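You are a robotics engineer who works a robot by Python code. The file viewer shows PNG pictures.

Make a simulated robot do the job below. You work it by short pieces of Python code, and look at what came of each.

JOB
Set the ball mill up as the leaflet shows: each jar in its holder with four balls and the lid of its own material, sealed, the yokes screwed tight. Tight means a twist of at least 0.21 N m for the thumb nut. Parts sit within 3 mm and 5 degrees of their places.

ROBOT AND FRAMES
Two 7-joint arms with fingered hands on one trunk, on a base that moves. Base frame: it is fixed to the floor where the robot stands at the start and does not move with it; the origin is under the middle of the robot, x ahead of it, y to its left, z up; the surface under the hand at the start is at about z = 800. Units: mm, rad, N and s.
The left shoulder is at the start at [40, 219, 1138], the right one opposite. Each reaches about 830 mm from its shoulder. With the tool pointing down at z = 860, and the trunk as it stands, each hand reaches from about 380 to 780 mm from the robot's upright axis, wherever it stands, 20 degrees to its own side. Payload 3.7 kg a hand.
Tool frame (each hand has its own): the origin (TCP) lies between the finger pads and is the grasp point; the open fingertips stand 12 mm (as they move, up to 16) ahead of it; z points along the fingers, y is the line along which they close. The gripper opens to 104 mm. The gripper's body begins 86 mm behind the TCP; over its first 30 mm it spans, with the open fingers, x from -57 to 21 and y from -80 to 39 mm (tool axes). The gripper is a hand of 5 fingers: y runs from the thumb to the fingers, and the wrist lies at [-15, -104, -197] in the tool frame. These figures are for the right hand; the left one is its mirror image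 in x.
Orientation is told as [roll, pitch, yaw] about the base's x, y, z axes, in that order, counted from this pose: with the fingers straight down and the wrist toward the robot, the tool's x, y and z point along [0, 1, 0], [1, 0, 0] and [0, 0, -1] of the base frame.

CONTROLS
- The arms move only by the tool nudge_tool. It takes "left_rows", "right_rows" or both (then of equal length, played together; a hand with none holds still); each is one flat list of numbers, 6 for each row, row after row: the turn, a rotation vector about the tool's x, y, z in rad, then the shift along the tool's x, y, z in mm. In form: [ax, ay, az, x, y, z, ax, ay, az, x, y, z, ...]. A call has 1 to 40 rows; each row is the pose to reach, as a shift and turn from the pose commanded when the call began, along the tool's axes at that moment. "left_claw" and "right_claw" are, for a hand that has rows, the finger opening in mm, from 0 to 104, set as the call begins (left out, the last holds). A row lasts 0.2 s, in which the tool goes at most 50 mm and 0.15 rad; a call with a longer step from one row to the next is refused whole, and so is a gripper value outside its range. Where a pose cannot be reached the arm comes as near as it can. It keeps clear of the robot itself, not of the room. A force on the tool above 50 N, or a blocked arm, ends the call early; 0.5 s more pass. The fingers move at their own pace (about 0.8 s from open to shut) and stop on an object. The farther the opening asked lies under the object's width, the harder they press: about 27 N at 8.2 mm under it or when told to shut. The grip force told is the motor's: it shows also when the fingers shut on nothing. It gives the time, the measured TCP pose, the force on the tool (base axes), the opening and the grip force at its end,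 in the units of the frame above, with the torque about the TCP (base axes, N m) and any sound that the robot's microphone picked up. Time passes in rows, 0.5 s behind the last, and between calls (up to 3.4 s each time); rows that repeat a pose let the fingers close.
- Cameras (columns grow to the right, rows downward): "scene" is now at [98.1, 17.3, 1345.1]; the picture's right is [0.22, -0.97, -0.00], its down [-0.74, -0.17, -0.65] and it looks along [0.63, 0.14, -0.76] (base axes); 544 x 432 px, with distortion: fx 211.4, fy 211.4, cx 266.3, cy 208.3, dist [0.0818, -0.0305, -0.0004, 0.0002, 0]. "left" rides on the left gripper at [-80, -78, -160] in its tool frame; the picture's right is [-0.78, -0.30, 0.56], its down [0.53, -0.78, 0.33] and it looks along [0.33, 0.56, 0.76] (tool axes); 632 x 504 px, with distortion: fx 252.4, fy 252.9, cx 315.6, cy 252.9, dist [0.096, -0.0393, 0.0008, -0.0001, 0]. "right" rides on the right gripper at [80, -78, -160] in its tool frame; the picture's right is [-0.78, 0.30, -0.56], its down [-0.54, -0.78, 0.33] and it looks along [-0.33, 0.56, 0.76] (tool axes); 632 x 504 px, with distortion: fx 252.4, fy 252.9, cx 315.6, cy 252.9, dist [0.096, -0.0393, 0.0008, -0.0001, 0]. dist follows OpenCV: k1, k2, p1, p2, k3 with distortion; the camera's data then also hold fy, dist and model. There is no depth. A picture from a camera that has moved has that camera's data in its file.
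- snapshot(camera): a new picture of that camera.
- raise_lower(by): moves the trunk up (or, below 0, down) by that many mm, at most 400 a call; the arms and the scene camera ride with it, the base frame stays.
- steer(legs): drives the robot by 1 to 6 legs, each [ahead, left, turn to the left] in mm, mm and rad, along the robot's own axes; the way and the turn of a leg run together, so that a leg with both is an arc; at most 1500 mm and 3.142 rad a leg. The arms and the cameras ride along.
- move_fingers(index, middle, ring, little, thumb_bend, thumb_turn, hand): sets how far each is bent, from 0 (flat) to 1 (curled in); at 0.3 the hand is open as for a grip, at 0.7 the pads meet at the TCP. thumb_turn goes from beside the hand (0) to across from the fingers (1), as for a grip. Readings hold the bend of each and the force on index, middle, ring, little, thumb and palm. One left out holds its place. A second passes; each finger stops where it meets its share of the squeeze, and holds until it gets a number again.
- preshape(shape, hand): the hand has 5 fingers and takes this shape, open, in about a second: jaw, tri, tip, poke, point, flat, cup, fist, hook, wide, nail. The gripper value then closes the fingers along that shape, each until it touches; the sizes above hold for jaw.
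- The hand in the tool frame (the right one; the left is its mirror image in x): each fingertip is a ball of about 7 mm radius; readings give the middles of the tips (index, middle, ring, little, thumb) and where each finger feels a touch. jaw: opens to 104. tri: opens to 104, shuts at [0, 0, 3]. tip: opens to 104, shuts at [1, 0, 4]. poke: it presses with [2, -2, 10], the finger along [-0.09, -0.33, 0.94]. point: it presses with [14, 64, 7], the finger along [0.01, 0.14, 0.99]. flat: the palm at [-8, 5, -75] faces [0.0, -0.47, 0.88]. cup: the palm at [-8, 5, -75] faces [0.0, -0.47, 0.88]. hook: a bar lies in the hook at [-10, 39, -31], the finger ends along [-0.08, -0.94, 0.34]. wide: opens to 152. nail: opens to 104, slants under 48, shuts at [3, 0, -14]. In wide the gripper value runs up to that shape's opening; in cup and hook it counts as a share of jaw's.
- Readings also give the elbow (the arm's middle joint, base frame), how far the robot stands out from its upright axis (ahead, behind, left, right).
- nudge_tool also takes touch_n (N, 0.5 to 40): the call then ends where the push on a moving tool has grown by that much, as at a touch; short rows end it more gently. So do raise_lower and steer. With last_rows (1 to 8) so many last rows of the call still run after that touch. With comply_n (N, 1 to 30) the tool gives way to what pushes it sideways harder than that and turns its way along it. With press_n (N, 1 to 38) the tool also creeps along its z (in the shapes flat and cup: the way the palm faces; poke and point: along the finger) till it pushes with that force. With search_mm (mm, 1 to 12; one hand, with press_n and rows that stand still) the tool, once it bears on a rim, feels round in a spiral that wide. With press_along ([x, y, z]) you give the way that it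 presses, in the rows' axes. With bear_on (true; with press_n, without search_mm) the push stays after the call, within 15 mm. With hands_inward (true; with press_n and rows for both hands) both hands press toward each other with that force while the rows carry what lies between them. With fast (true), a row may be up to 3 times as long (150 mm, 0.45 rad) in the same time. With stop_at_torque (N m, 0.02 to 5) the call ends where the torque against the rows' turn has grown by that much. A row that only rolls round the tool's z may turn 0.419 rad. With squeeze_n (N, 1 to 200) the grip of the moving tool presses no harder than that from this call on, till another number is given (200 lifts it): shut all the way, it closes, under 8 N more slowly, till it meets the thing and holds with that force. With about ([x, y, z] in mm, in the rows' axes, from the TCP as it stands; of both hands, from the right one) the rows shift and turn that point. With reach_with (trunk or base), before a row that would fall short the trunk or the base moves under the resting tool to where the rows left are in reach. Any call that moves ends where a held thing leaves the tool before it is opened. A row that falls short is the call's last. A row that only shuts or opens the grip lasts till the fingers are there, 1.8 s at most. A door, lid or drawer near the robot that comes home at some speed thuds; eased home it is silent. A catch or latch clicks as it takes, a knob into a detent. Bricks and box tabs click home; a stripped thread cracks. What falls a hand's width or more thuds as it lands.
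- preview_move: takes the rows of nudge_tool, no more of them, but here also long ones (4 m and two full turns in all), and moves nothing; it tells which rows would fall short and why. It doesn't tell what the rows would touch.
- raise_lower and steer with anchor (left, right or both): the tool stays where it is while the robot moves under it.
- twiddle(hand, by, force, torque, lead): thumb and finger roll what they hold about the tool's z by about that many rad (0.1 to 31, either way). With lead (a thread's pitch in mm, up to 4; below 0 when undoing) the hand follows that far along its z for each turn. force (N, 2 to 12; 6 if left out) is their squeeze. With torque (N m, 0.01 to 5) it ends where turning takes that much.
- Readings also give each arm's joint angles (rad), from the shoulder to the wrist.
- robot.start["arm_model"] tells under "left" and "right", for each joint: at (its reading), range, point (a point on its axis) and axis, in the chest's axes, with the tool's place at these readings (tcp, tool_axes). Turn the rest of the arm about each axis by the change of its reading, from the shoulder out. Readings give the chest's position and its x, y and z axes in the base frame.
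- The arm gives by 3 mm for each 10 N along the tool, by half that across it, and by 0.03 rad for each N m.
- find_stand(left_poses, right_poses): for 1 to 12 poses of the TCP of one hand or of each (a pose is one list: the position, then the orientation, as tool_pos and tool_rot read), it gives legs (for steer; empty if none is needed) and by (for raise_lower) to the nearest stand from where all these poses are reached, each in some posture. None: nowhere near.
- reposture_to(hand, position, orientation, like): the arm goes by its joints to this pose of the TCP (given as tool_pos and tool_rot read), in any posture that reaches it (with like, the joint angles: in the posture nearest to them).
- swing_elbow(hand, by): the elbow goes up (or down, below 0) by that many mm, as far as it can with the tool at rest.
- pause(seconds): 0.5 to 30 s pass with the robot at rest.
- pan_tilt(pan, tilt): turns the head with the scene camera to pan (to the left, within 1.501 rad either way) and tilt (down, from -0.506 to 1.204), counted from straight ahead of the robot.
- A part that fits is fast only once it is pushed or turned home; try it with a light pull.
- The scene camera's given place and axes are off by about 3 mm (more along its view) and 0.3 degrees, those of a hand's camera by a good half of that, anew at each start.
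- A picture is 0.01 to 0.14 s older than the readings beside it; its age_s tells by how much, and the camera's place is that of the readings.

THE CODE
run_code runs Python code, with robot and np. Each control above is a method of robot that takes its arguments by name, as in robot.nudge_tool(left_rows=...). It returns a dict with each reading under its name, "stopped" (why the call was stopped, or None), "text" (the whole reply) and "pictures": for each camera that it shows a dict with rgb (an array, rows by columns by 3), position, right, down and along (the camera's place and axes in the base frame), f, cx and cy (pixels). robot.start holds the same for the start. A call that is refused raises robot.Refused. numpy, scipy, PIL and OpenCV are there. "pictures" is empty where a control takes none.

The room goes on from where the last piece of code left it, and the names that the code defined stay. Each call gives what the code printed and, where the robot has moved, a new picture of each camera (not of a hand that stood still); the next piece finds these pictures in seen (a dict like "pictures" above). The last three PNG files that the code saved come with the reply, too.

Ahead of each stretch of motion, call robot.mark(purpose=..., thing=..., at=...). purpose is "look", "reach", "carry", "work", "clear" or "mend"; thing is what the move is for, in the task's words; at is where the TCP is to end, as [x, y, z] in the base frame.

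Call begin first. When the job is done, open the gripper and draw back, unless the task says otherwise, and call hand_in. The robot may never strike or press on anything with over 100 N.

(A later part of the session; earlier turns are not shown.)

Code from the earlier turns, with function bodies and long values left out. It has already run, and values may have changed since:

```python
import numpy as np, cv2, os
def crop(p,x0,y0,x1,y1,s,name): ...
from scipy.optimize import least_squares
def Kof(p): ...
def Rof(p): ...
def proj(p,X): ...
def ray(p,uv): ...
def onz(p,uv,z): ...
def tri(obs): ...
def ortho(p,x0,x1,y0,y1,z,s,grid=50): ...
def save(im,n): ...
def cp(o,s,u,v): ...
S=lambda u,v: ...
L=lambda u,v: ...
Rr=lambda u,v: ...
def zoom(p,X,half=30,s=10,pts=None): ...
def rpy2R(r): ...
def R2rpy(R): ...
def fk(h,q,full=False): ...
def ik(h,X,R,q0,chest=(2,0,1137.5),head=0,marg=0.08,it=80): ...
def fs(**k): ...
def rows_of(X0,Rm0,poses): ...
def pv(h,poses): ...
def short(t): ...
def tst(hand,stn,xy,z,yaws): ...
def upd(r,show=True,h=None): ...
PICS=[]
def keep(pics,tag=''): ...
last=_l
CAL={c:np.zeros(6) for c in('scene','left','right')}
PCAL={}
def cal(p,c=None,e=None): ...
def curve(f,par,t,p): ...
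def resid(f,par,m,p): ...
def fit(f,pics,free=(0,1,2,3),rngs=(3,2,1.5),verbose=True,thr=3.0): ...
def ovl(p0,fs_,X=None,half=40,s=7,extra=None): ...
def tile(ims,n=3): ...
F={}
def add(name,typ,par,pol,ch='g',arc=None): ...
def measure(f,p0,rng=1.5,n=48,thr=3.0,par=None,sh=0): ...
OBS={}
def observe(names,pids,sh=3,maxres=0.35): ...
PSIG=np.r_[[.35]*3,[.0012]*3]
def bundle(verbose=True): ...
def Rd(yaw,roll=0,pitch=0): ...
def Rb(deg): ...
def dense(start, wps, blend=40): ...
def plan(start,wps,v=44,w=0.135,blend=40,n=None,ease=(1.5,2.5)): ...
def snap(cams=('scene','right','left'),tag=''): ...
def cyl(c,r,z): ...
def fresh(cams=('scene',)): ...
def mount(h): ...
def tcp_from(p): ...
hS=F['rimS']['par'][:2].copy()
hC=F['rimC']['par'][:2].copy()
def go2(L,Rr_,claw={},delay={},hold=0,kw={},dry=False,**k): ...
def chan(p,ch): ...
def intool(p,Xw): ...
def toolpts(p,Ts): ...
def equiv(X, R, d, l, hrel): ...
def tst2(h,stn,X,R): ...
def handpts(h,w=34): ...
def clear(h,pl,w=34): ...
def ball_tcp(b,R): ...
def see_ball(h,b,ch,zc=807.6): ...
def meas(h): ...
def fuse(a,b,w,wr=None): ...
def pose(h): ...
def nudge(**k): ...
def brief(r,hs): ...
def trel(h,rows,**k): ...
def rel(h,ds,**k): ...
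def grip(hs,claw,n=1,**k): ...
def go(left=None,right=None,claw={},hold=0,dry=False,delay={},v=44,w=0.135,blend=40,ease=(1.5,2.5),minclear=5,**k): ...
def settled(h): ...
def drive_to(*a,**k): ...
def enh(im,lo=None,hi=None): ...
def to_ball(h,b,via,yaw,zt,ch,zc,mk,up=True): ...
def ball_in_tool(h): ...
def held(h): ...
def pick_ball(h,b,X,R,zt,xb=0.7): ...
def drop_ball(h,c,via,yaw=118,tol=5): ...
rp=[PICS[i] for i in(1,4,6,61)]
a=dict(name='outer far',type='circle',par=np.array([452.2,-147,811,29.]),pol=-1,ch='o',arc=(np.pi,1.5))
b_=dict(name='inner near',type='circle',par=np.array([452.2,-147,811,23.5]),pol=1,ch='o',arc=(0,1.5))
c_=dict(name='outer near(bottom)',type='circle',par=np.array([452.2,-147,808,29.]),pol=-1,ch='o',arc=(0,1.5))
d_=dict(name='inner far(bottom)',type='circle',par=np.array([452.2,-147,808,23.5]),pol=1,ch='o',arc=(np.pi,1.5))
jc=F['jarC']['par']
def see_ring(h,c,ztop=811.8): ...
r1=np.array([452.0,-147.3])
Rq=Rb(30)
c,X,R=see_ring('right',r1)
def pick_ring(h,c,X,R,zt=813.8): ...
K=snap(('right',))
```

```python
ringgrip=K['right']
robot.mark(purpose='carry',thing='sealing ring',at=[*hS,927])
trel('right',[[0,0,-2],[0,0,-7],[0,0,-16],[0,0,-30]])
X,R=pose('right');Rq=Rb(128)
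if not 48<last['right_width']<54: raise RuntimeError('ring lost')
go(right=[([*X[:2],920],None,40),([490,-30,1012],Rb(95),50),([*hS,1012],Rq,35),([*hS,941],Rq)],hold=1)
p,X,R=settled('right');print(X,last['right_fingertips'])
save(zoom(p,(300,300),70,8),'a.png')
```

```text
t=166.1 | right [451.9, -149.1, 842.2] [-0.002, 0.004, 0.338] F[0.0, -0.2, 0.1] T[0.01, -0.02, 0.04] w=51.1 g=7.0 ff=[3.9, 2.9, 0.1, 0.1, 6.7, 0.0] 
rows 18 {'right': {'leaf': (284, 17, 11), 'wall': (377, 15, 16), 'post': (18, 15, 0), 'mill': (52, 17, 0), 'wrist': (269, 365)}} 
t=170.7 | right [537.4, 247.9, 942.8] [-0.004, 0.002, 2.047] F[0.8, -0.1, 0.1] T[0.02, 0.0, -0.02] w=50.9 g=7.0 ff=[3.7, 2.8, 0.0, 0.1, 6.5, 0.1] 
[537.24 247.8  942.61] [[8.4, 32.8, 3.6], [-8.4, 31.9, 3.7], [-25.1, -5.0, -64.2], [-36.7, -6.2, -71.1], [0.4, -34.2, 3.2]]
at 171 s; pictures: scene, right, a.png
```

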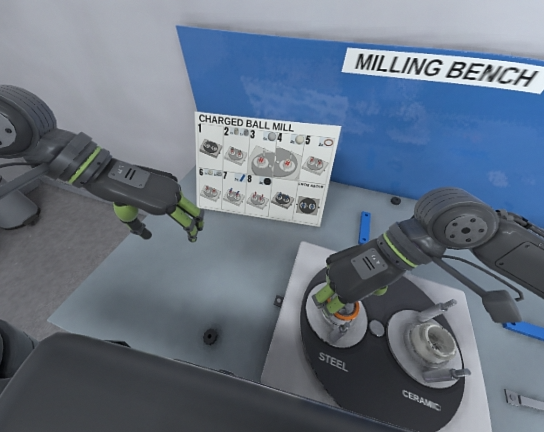

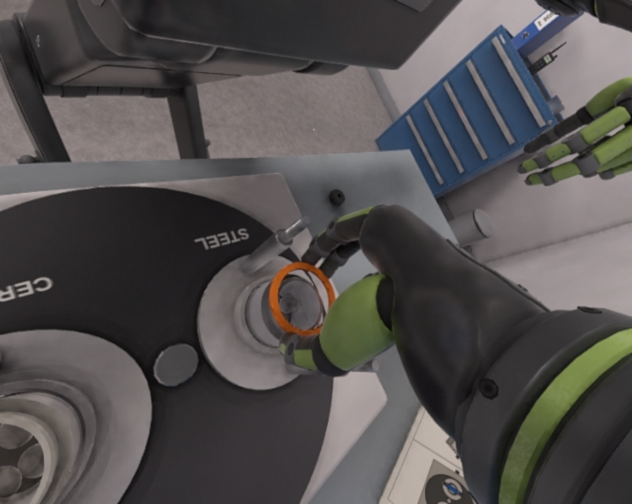

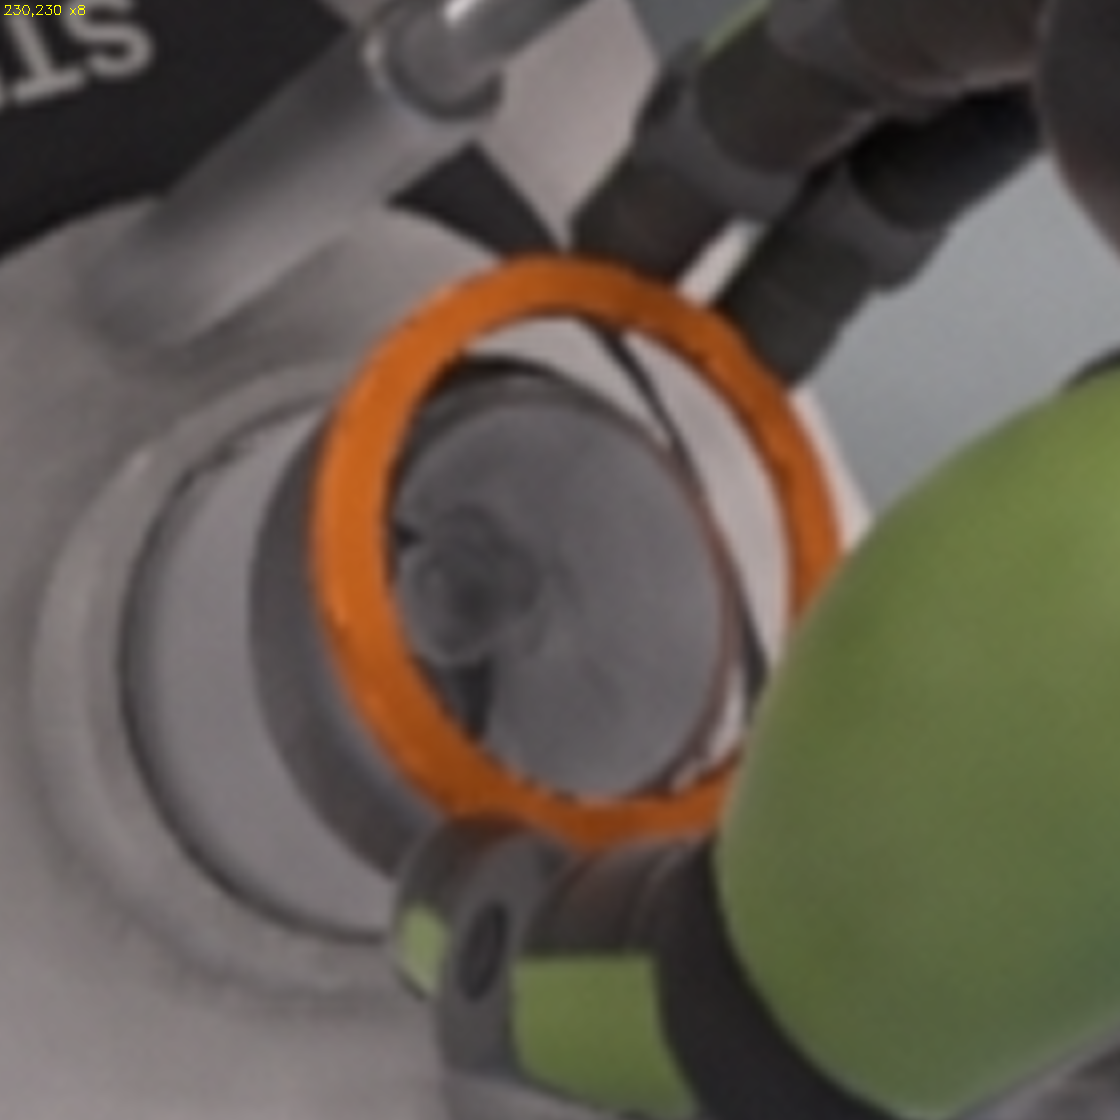

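```python
pr=p
add('mS','circle',[*hS,931,19.2],1);add('mC','circle',[*hC,931,19.2],1)
observe(['mS','mC','hub','plS','plC'],[35,47,55],sh=2)
observe(['mS','hub','plS'],[51,57],sh=2)
observe(['mC','plC','hub'],[65,69],sh=2)
observe(['mC','plS','plC'],[36],sh=2)
observe(['plS','hub'],[pr['id']],sh=2)
observe(['R2'],[71,72],sh=3)
bundle(False)
for n in('mS','mC','rimS','rimC','plS','plC','hub'):print(n,F[n]['par'],[(q,round(float(np.sqrt(np.mean(resid(F[n],F[n]['par'],OBS[(m,q)],cal(PICS[q]))**2))),2)) for m,q in OBS if m==n and q>30])
print(CAL,PCAL[pr['id']])
MT={h:mount(h) for h in('left','right')};print(MT['right'][0],MT['left'][0])
def ring_held(p,dz=3.3):
    X,R=tcp_from(p);Xc=X+(cal(p)['position']-cal(p,e=np.zeros(6))['position'])
    o=dict(name='outer',type='circle',par=np.r_[X[:2],Xc[2]-dz,29.3],pol=-1,ch='o');fit(o,[p],free=(0,1,3),rngs=(4,2,1.5),thr=12)
    i=dict(name='inner',type='circle',par=np.r_[X[:2],Xc[2]-dz,22.9],pol=1,ch='o');fit(i,[p],free=(0,1,3),rngs=(4,2,1.5),thr=12)
    return o,i
o,i=ring_held(pr)
sh=dict(name='shoulder',type='circle',par=np.r_[hS,921.5,27.5],pol=1,arc=(0,0.9));fit(sh,[pr],free=(0,1))
K=snap(('scene','left'))
o2=dict(o);fit(o2,[K['scene']],free=(0,1),thr=12);o3=dict(o);fit(o3,[K['left']],free=(0,1),thr=12)
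save(tile([ovl(pr,[o,i,F['mS'],sh],half=55,s=8),zoom(pr,(40,460),55,8)],2),'a.png')
```

```text
mS [539.09 244.85 931.33  19.19] [(35, 0.13), (47, 0.17), (55, 0.23), (51, 0.23)]
mC [508.69  88.36 931.28  19.12] [(35, 0.14), (47, 0.19), (55, 0.2), (65, 0.18), (69, 0.12), (36, 0.39)]
rimS [537.96 245.42 891.38  28.68] []
rimC [507.73  88.29 891.42  28.4 ] []
plS [538.54 245.41 877.27  61.15] [(35, 0.1), (47, 0.1), (55, 0.14), (51, 0.15), (57, 0.19), (36, 0.15), (73, 0.21)]
plC [507.94  88.49 877.21  61.22] [(35, 0.11), (47, 0.18), (55, 0.17), (65, 0.23), (69, 0.16), (36, 0.27)]
hub [523.26 166.81 874.08  13.94] [(35, 0.18), (47, 0.28), (55, 0.22), (51, 0.26), (57, 0.29), (65, 0.2), (69, 0.25), (73, 0.2)]
{'scene': array([ 1.18,  1.27,  0.88,  0.  , -0.  , -0.  ]), 'left': array([ 2.59, -1.33, -1.66, -0.  , -0.  ,  0.  ]), 'right': array([ 2.  ,  1.36, -2.08,  0.  , -0.  , -0.  ])} [ 0.32  0.07  0.07  0.   -0.    0.  ]
[  80.64  -77.52 -159.51] [ -80.47  -77.41 -160.26]
outer [536.94 247.41 938.79  29.73] [(73, 32, 0.25)]
inner [536.41 247.64 938.79  23.19] [(73, 43, 0.15)]
shoulder [538.77 244.42 921.5   27.5 ] [(73, 45, 0.09)]
pics {'scene': 74, 'left': 75}
outer [537.01 248.02 938.79  29.73] [(74, 22, 0.03)]
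outer [535.7  247.59 938.79  29.73] [(75, 21, 0.34)]
at 171 s; pictures: a.png
```

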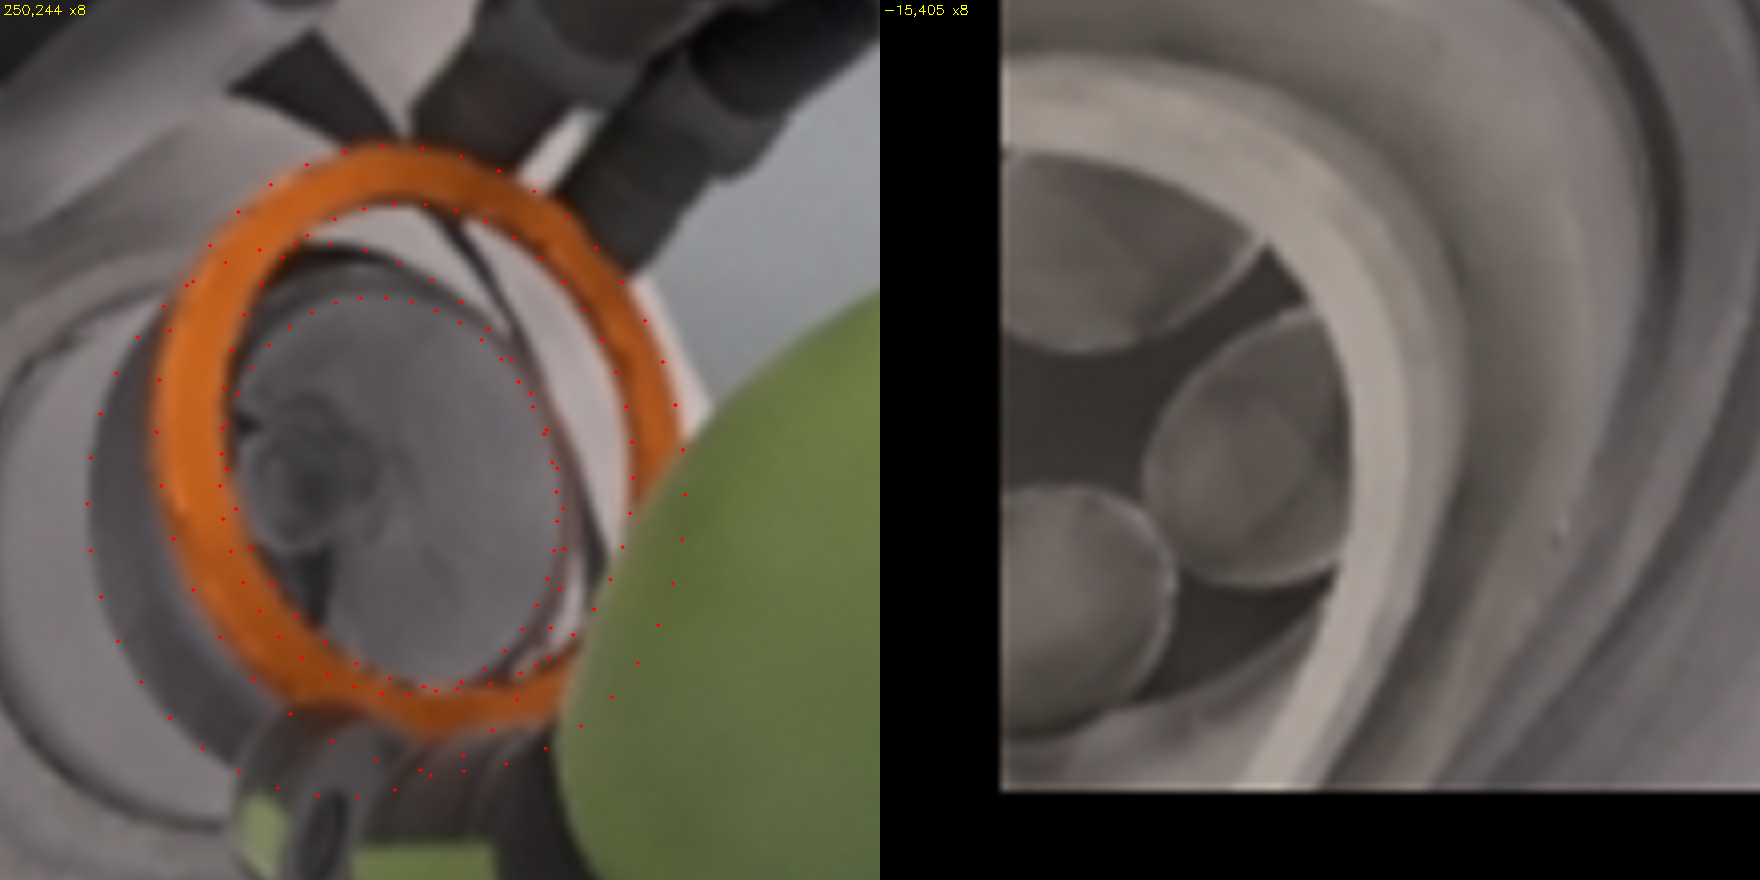

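```python
mS=F['mS']['par'][:2].copy();mC=F['mC']['par'][:2].copy()
def refine_pic(p,names):
    # pose of one picture against the known mill features
    ms=[(F[n],m) for n in names for m in [measure(F[n],p,sh=2)] if m]
    def fun(e): 
        q=cal(p,e=e*PSIG*1.5);return np.concatenate([resid(f,f['par'],m,q)/(0.25*np.sqrt(len(m['t'])/6)) for f,m in ms]+[e])
    r=least_squares(fun,np.zeros(6),loss='soft_l1',f_scale=0.7);PCAL[p['id']]=r.x*PSIG*1.5
def ring_off(m,names):
    p,X,R=settled('right');refine_pic(p,names)
    o,i=ring_held(p);c=(o['par'][:2]+i['par'][:2])/2
    sh=dict(name='shoulder',type='circle',par=np.r_[m,921.5,27.5],pol=1 if m is mS else 0,arc=(0,0.9));fit(sh,[p],free=(0,1))
    save(ovl(p,[o,i,cyl(m,19.2,931.3),sh],half=55,s=8),'a.png')
    print('ring',c,o['par'][2],'off',m-c);return m-c,o['par'][2]
rel('right',[[1.6,-2,-2],[2.3,-2.9,-4.3]])
d,z=ring_off(mS,['plS','hub'])
```

```text
t=171.4 | right [539.1, 242.5, 937.4] [-0.004, 0.002, 2.047] F[-0.1, -0.2, 0.6] T[0.01, -0.01, 0.02] w=50.9 g=6.6 ff=[3.7, 2.9, 0.0, 0.0, 6.5, 0.1] 
outer [539.97 242.92 934.73  29.85] [(76, 31, 0.21)]
inner [539.24 243.36 934.73  23.18] [(76, 42, 0.11)]
shoulder [539.14 244.49 921.5   27.5 ] [(76, 45, 0.1)]
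ring [539.61 243.14] 934.7278173436725 off [-0.52  1.71]
at 171 s; pictures: scene, right, a.png
```

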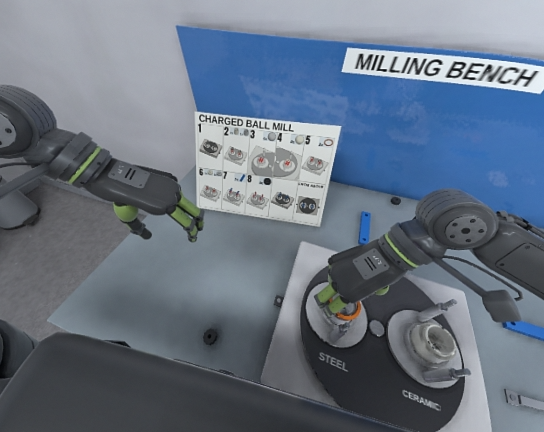

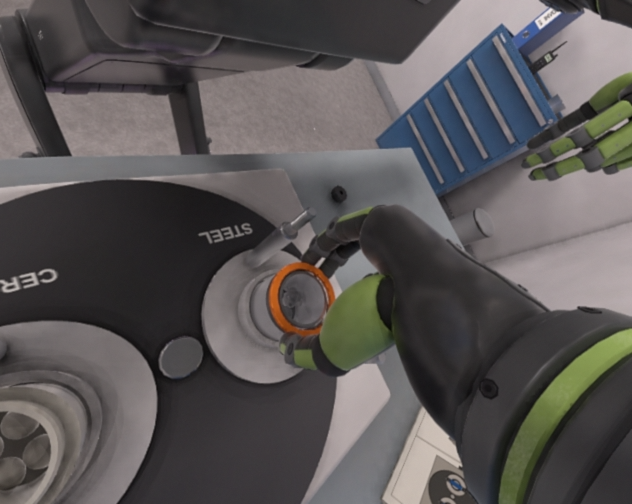

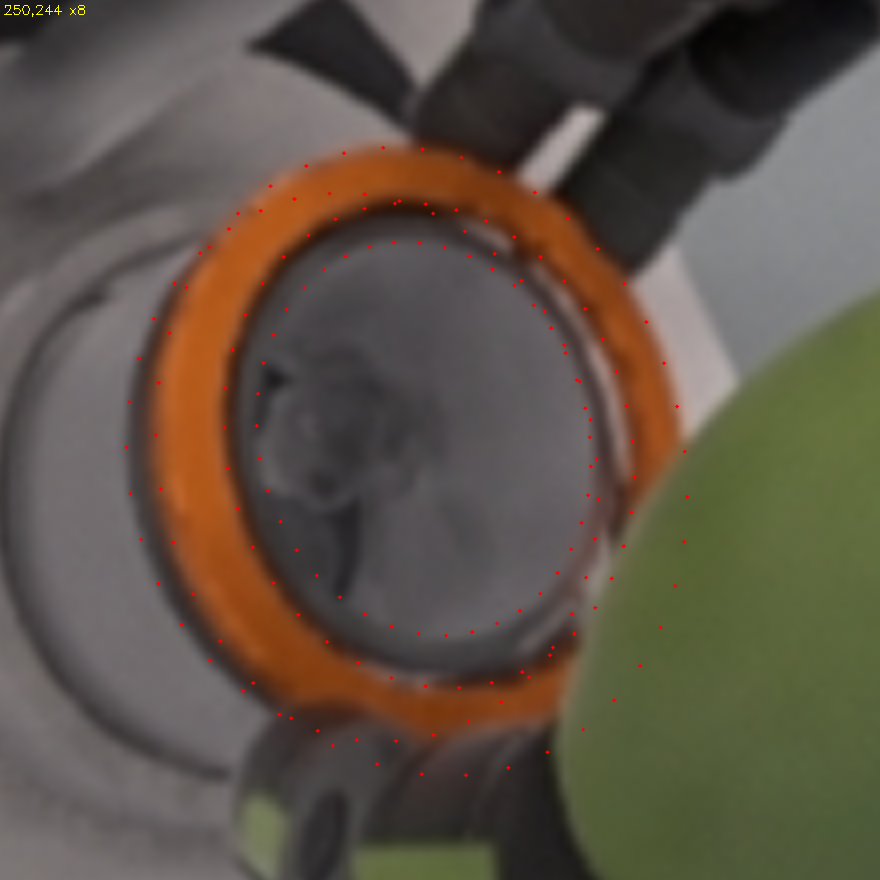

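```python
r=rel('right',[[-0.4,1.2,-0.5]]+[[-0.4,1.2,-k] for k in(2,4,6,8,10,11.5,13,14.5)],touch_n=2.5)
d,z=ring_off(mS,['plS','hub'])
```

```text
t=173.9 STOP[stopped in row 9 (right hand): the force on the tool changed by as much as was asked; the commanded pose now l] | right [541.2, 244.7, 926.0] [-0.004, 0.0, 2.047] F[-0.3, 1.4, 1.0] T[-0.02, 0.01, 0.01] w=50.5 g=7.2 ff=[4.6, 2.6, 0.1, 0.0, 6.2, 0.0] 
outer [539.72 244.97 922.66  29.96] [(77, 25, 0.19)]
inner [539.34 245.84 922.66  24.07] [(77, 28, 0.09)]
shoulder [538.03 243.05 921.5   27.5 ] [(77, 45, 0.11)]
ring [539.53 245.4 ] 922.6588367254769 off [-0.44 -0.56]
at 174 s; pictures: scene, right, a.png
```

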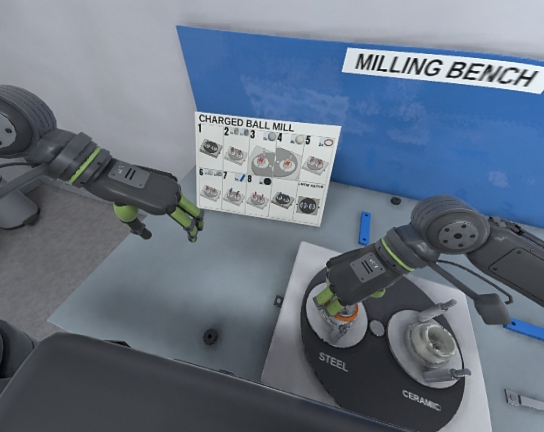

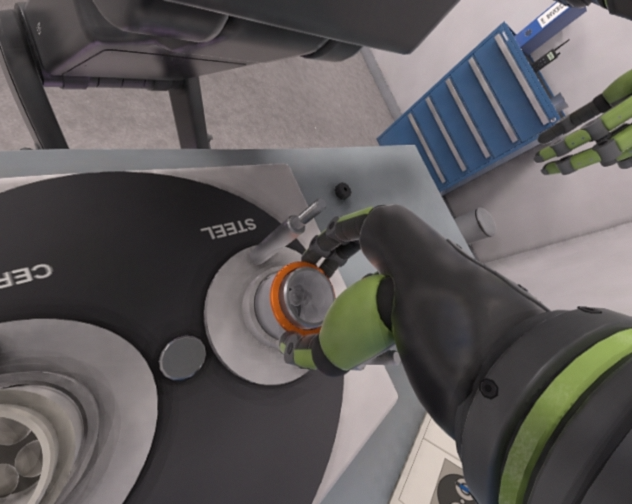

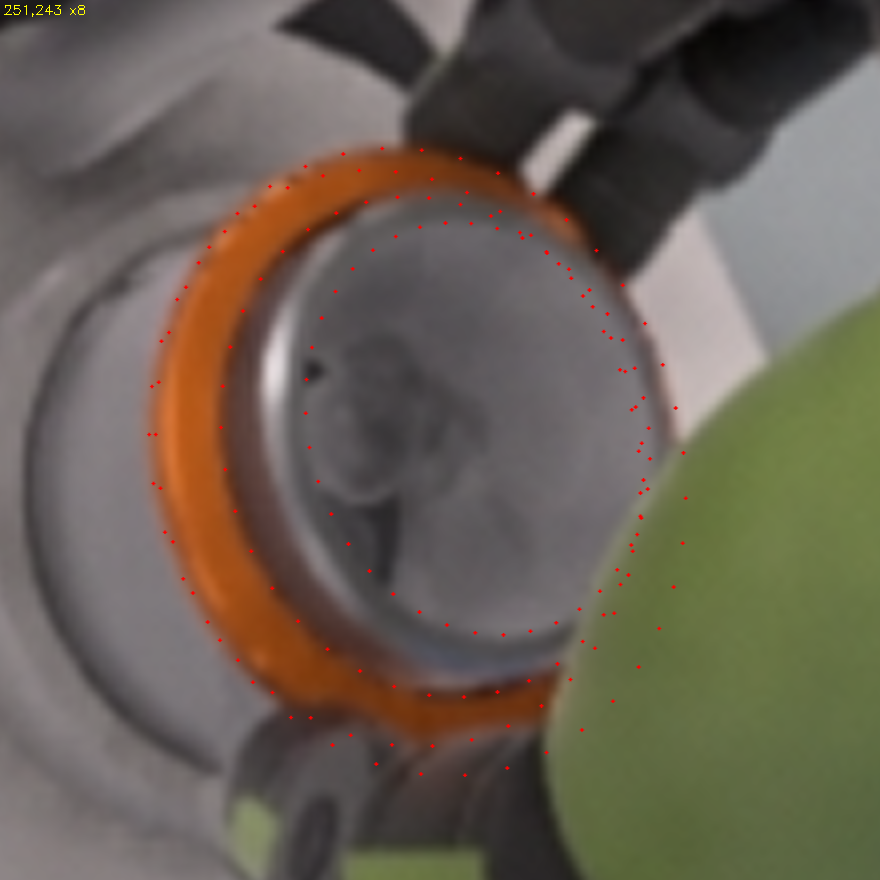

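```python
robot.mark(purpose='clear',thing='sealing ring',at=[*mS,1012])
grip(['right'],72)
X,R=pose('right');r2=F['R2']['par'][:2].copy();Rq=Rb(30);print(r2)
robot.mark(purpose='reach',thing='sealing ring',at=[*r2,814])
go(right=[([*X[:2],1012],R,25),([520,70,1012],Rb(110),60),([470,-130,985],Rb(65),50),([*r2,880],Rq,30),([*r2,836],Rq)],hold=1)
c,X,R=see_ring('right',r2)
```

```text
t=175.2 | right [539.6, 243.8, 925.1] [-0.004, 0.002, 2.047] F[-1.1, 0.1, 0.5] T[-0.01, 0.0, 0.02] w=72.3 g=0.1 ff=[0.0, 0.0, 0.1, 0.1, 0.0, 0.0] 
[ 436.66 -222.79]
rows 19 {'right': {'leaf': (280, 0, 11), 'wall': (375, 0, 16), 'post': (20, 0, 9), 'mill': (51, 0, 0), 'wrist': (277, 426)}} 
t=180.2 | right [435.2, -223.9, 836.9] [-0.001, 0.002, 0.34] F[0.1, -0.4, -0.7] T[0.01, -0.02, -0.01] w=71.5 g=0.1 ff=[0.1, 0.0, 0.1, 0.1, 0.1, 0.0] 
outer [ 435.64 -223.08  810.6    29.26] [(78, 48, 0.2)]
inner [ 435.36 -223.19  810.6    22.91] [(78, 48, 0.25)]
tcp [ 434.17 -224.14  835.54] ring in tool [ 0.52  1.62 24.94]
at 180 s; pictures: scene, right, a.png
```

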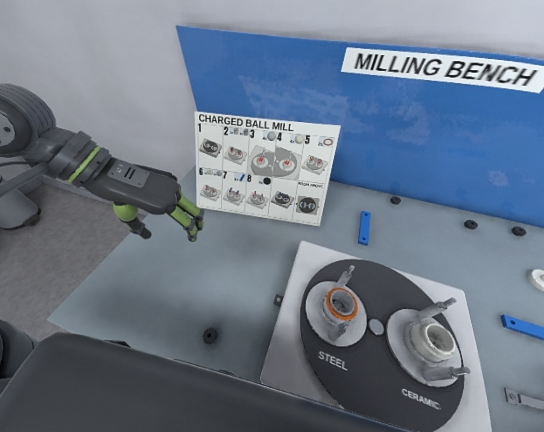

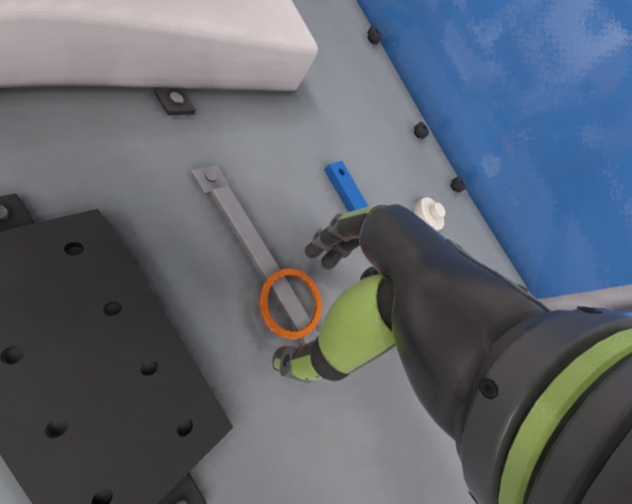

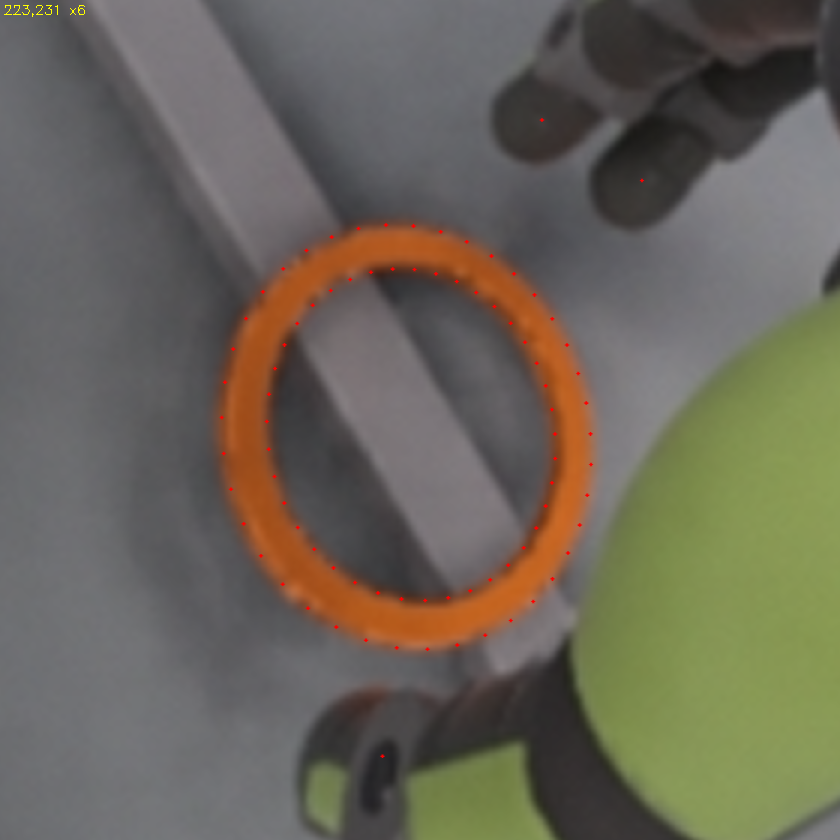

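```python
pick_ring('right',c,X,R)
if not(49<last['right_width']<53 and min(last['right_finger forces'][:2])>1): raise RuntimeError('bad grip')
robot.mark(purpose='carry',thing='sealing ring',at=[*mC,926])
trel('right',[[0,0,-2],[0,0,-7],[0,0,-16],[0,0,-30]])
X,R=pose('right');Rq=Rb(128)
if not 48<last['right_width']<54: raise RuntimeError('ring lost')
go(right=[([*X[:2],920],None,40),([480,-70,1012],Rb(95),50),([*mC,1012],Rq,35),([*mC,939],Rq)],hold=1)
d,z=ring_off(mC,['plC','hub'])
```

```text
t=181.5 | right [436.3, -222.1, 813.8] [-0.001, 0.002, 0.34] F[-0.4, -0.5, -0.6] T[-0.02, 0.01, 0.0] w=71.5 g=0.0 ff=[0.0, 0.0, 0.0, 0.1, 0.0, 0.1] 
t=183.0 | right [436.3, -222.4, 813.8] [-0.001, 0.002, 0.34] F[-0.3, 0.1, -0.4] T[-0.01, 0.02, 0.0] w=50.9 g=7.0 ff=[3.2, 3.6, 0.1, 0.0, 6.7, 0.0] 
[[9.1, 31.9, 4.0], [-9.0, 33.6, 4.1], [-25.0, -7.5, -61.9], [-36.2, -7.0, -66.6], [0.7, -34.2, 3.0]] [[7.4, 27.3, 4.5], [-9.2, 28.1, 4.7], None, None, [-0.2, -29.0, 3.5]]
t=184.3 | right [436.4, -222.4, 844.3] [-0.001, 0.002, 0.34] F[0.8, 0.5, -0.1] T[-0.01, -0.01, 0.01] w=50.9 g=7.2 ff=[3.0, 3.6, 0.2, 0.1, 6.6, 0.1] 
rows 17 {'right': {'leaf': (338, 16, 8), 'wall': (377, 16, 16), 'post': (19, 16, 0), 'mill': (50, 16, 0), 'wrist': (288, 432)}} 
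t=188.9 | right [508.5, 88.3, 936.8] [-0.002, -0.005, 2.045] F[0.0, 0.3, -1.2] T[-0.01, 0.0, -0.03] w=50.5 g=7.2 ff=[2.6, 3.6, 0.0, 0.1, 6.3, 0.0] 
outer [510.83  88.74 933.66  29.89] [(79, 30, 0.2)]
inner [509.87  88.61 933.66  23.08] [(79, 41, 0.2)]
shoulder [508.07  87.6  921.5   27.5 ] [(79, 45, 0.1)]
ring [510.35  88.68] 933.6574951757246 off [-1.66 -0.31]
at 189 s; pictures: scene, right, a.png
```

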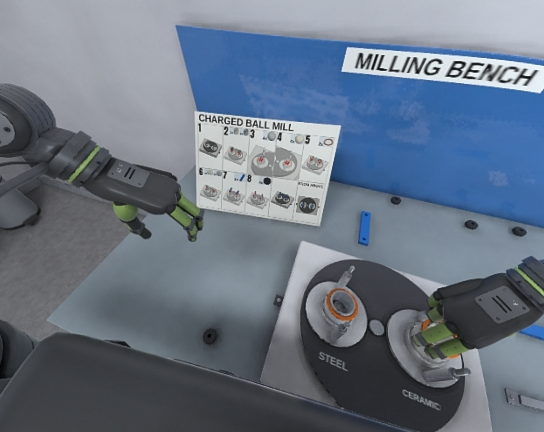

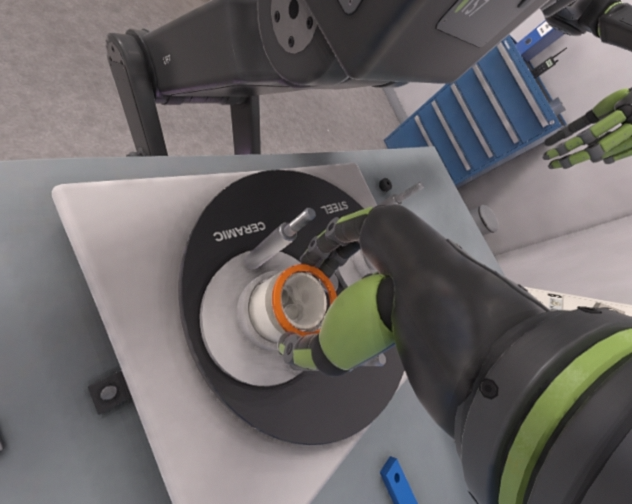

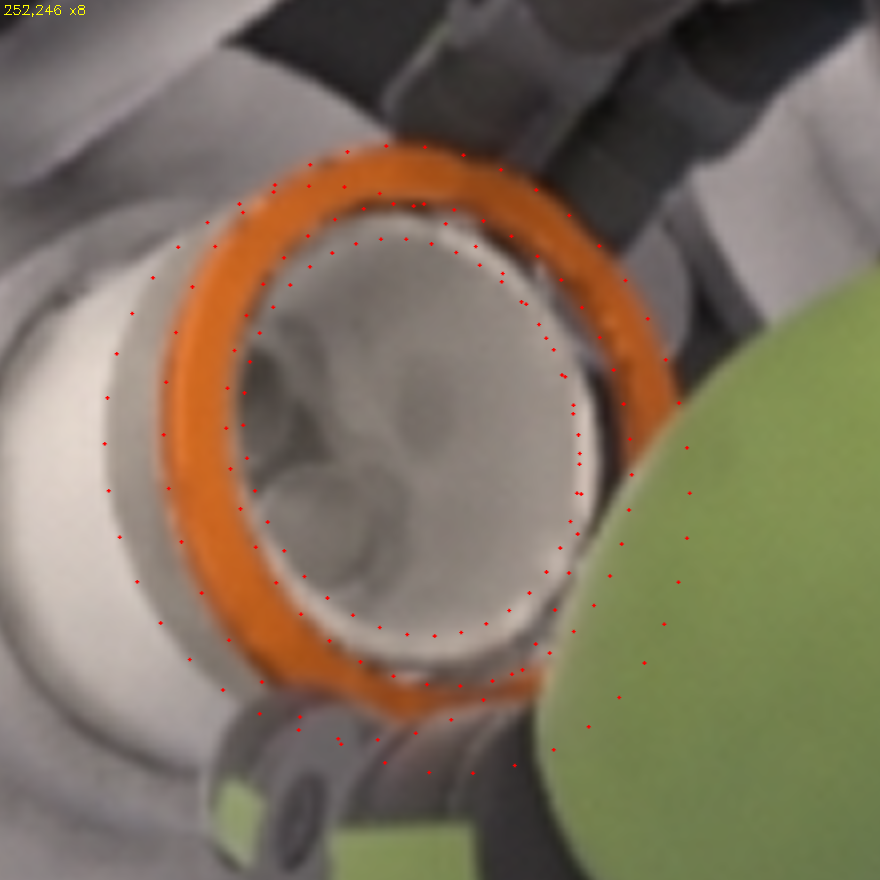

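```python
r=rel('right',[[-1.2,-0.3,0]]+[[-1.2,-0.3,-k] for k in(1.5,3.5,5.5,7.5,9.5,11,12.5,14)],touch_n=2.5)
d,z=ring_off(mC,['plC','hub'])
```

```text
t=191.5 STOP[stopped in row 9 (right hand): the force on the tool changed by as much as was asked; the commanded pose now l] | right [509.3, 87.7, 926.9] [-0.002, -0.005, 2.045] F[-0.3, 0.2, 0.4] T[0.03, -0.02, -0.02] w=50.6 g=6.6 ff=[2.4, 4.3, 0.0, 0.0, 6.4, 0.0] 
outer [510.36  88.03 924.33  30.16] [(80, 28, 0.15)]
inner [509.53  88.56 924.33  24.05] [(80, 23, 0.07)]
shoulder [508.8   86.91 921.5   27.5 ] [(80, 45, 0.17)]
ring [509.94  88.3 ] 924.3349599718674 off [-1.26  0.06]
at 192 s; pictures: scene, right, a.png
```

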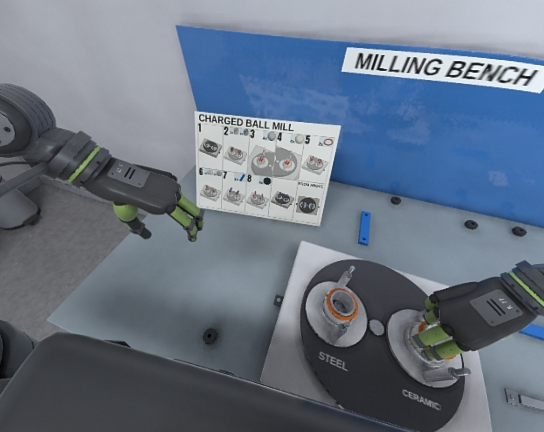

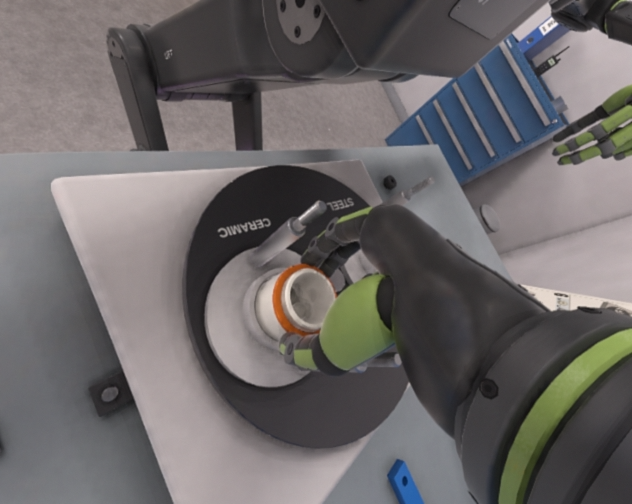

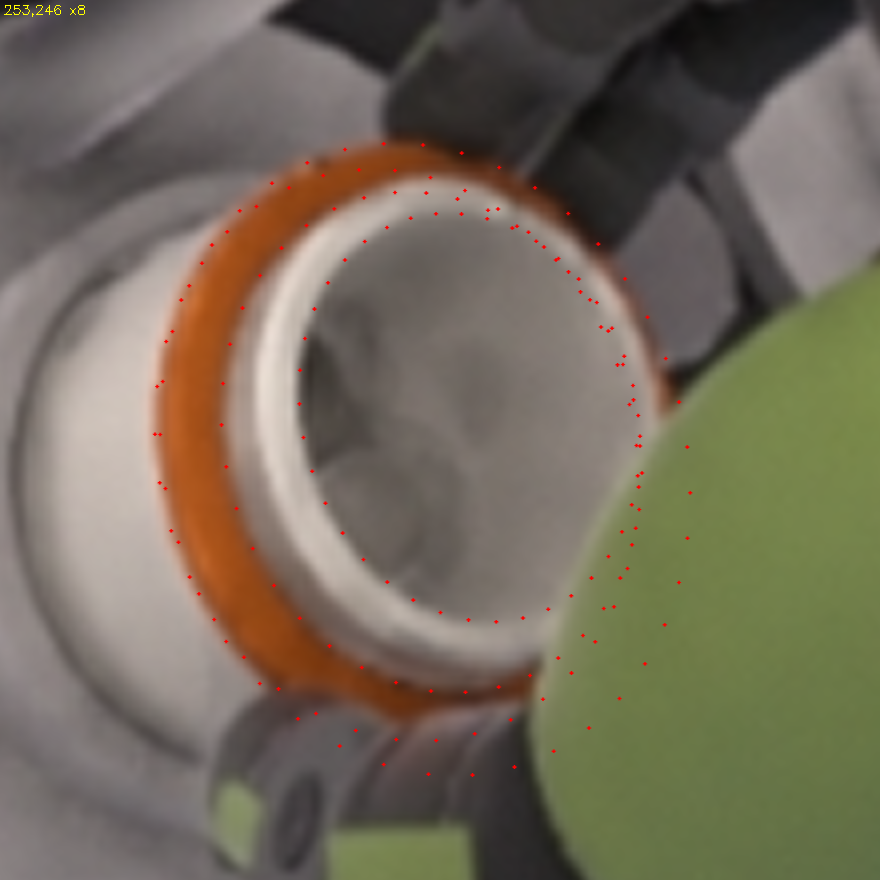

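```python
lp=[PICS[i] for i in(0,1,2,6,7,72,78)]
f=dict(F['lidC']);fit(f,lp)
k=dict(name='lidC bottom',type='circle',par=np.array([727,-297,800.5,28.2]),pol=-1,arc=(0,1.2));fit(k,lp,free=(2,))
add('lidS','circle',[657,-386,812,28.2],0,arc=(np.pi,1.6));fit(F['lidS'],[PICS[i] for i in(0,1,6)],free=(0,1))
save(tile([ovl(PICS[72],[f,k,cyl(f['par'],11,822)],half=25,s=12),ovl(PICS[2],[f,k,cyl(f['par'],11,822)],half=25,s=12),ovl(PICS[1],[F['lidS'],cyl(F['lidS']['par'],11,822)],half=25,s=12)]),'b.png')
robot.mark(purpose='clear',thing='sealing ring',at=[*mC,1012])
grip(['right'],74)
X,R=pose('right');ls=F['lidS']['par'][:2].copy();Rq=Rb(-10)
robot.mark(purpose='reach',thing='steel lid',at=[*ls,812])
go(right=[([*X[:2],1012],R,25),([560,-100,1000],Rb(75),60),([*ls,900],Rq,35),([*ls,846],Rq)],hold=1)
p,X,R=settled('right');save(ovl(p,[F['lidS'],cyl(ls,11,822),cyl(ls,28.2,800.5)],half=60,s=8),'a.png')
```

```text
lidC [ 726.4  -297.87  812.11   28.  ] [(0, 48, 0.1), (1, 48, 0.1), (2, 48, 0.1), (6, 48, 0.1), (7, 48, 0.1), (72, 34, 0.3), (78, 36, 0.3)]
lidC bottom [ 727.   -297.    799.95   28.2 ] [(0, 31, 0.32), (2, 48, 0.35), (6, 44, 0.18), (7, 34, 0.22), (72, 18, 0.46), (78, 16, 0.9)]
lidS [ 653.92 -384.29  812.     28.2 ] [(0, 47, 0.13), (1, 43, 0.22), (6, 42, 0.3)]
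t=192.8 | right [508.5, 87.1, 925.5] [-0.002, -0.005, 2.045] F[-0.4, -0.5, 0.2] T[0.01, 0.02, -0.01] w=75.3 g=0.0 ff=[0.1, 0.0, 0.1, 0.0, 0.0, 0.0] 
rows 23 {'right': {'leaf': (340, 0, 8), 'wall': (203, 21, 2), 'post': (21, 0, 9), 'mill': (52, 0, 11), 'wrist': (289, 562)}} 
t=198.5 | right [654.1, -382.9, 845.5] [0.0, -0.003, -0.361] F[-0.6, 0.0, 0.2] T[0.03, -0.02, 0.0] w=75.3 g=0.1 ff=[0.1, 0.0, 0.0, 0.1, 0.0, 0.1]
at 198 s; pictures: scene, right, b.png, a.png
```

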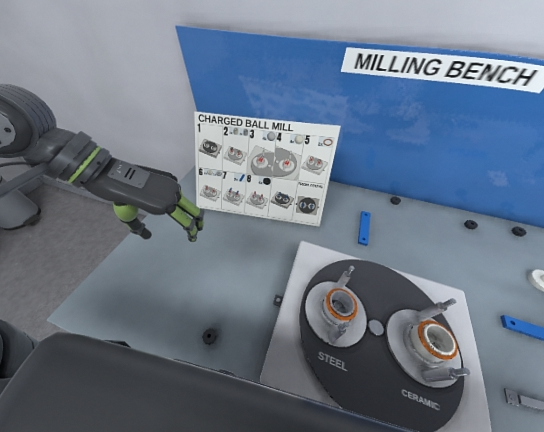

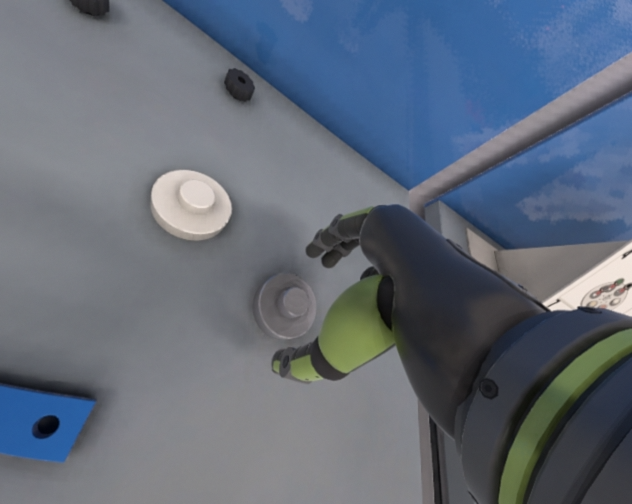

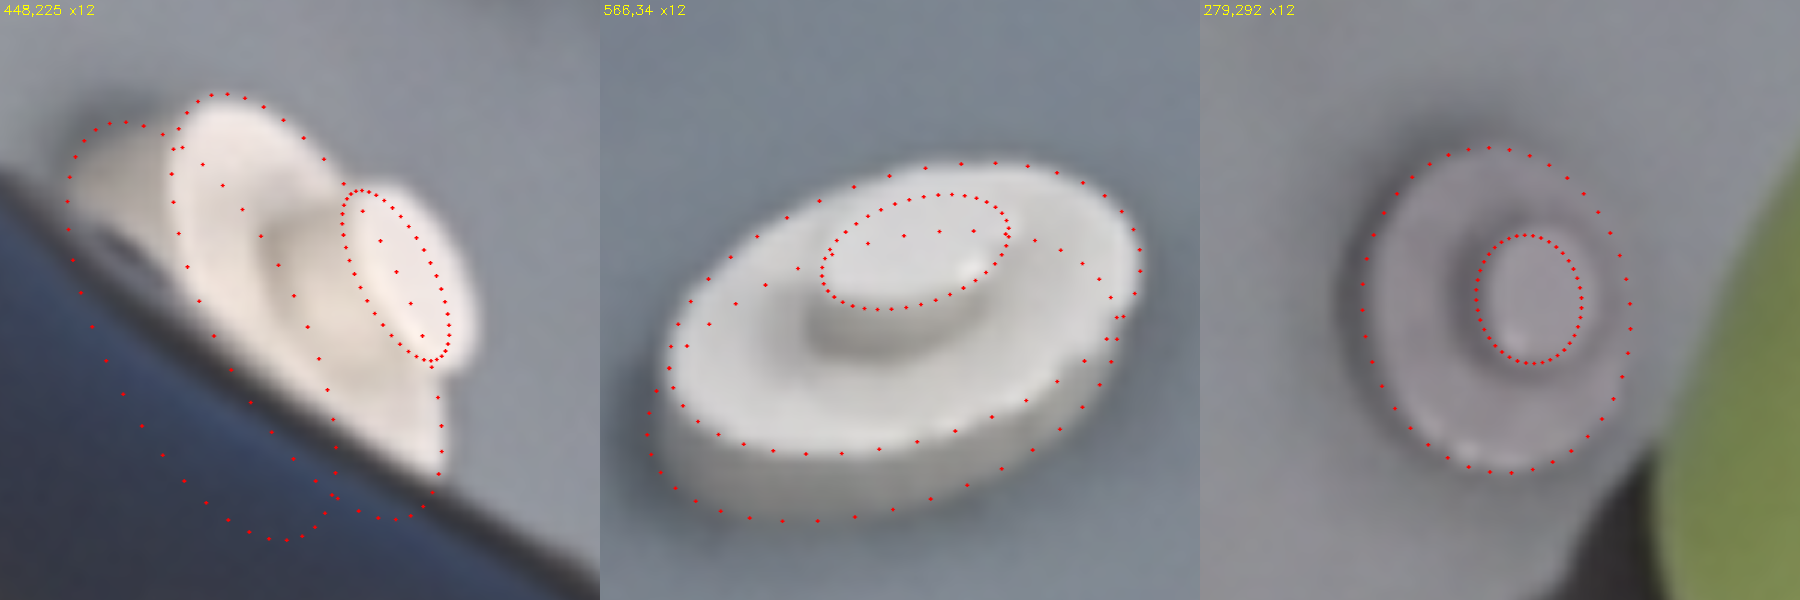

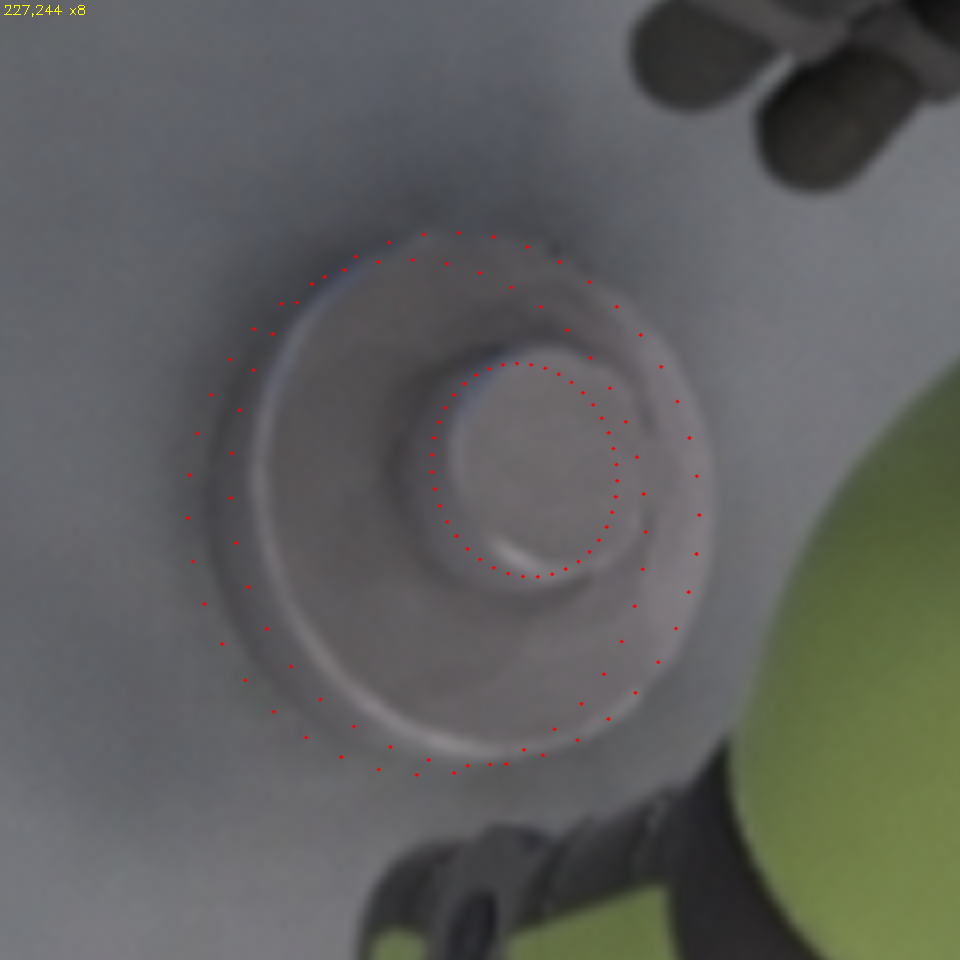

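```python
def see_lid(c,pol):
    p,X,R=settled('right')
    f=dict(name='lid top',type='circle',par=np.r_[c[:2],812,28.],pol=pol,ch='p' if pol==-2 else 'g');f['pol']=-1 if pol else 0
    fit(f,[p],free=(0,1),rngs=(3,2,1.5),thr=1.5)
    save(ovl(p,[f,cyl(f['par'],12,823.5),cyl(f['par'],28,800.5)],half=60,s=8),'a.png')
    X,R=tcp_from(p);print(X,intool(p,f['par'][:3]));return f['par'][:3],X,R,p
c0=onz(cal(p),cp((227,244),8,480,497),812);print(c0)
c,X,R,p=see_lid(c0,0)
def pick_lid(c,X,R):
    bt=R.T@(c-X);dx,dy=bt[0]-0.3,bt[1]-0.3;dz=X[2]-812
    trel('right',[[dx*.6,dy*.6,7],[dx,dy,18],[dx,dy,dz-7],[dx,dy,dz-4]])
    r=trel('right',[[0,0,k] for k in(1.5,3,4,5,6,7)],touch_n=1.5)
    grip(['right'],40,n=2,squeeze_n=14);print(last['right_fingertips'],last.get('right_touch'))
pick_lid(c,X,R)
```

```text
[ 652.66 -384.21  812.  ]
lid top [ 654.48 -386.31  812.     28.  ] [(82, 48, 0.2)]
[ 652.82 -384.99  845.56] [-0.62  1.89 33.56]
t=199.6 | right [655.6, -384.1, 815.5] [0.0, -0.003, -0.361] F[0.2, 0.1, -0.7] T[0.0, -0.01, 0.01] w=75.3 g=0.0 ff=[0.0, 0.1, 0.0, 0.1, 0.0, 0.0] 
t=201.4 STOP[stopped in row 6 (right hand): the force on the tool changed by as much as was asked; the commanded pose now l] | right [654.7, -385.6, 812.0] [-0.001, -0.005, -0.361] F[0.0, -0.3, 0.4] T[-0.04, -0.04, -0.05] w=75.2 g=0.1 ff=[0.1, 0.9, 0.0, 0.1, 0.0, 0.1] 
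t=202.5 | right [654.4, -385.1, 812.0] [0.002, -0.003, -0.361] F[-0.1, 0.5, 0.8] T[0.04, 0.02, -0.01] w=49.4 g=14.1 ff=[4.9, 5.8, 0.1, 0.0, 11.0, 0.0] 
[[9.8, 33.0, 3.9], [-9.0, 32.0, 3.5], [-25.1, -7.1, -58.0], [-37.6, -7.2, -64.3], [0.0, -32.0, 3.1]] [[7.1, 28.2, 4.1], [-6.9, 26.8, 4.6], None, None, [-0.6, -27.6, 4.1]]
at 202 s; pictures: scene, right, a.png
```

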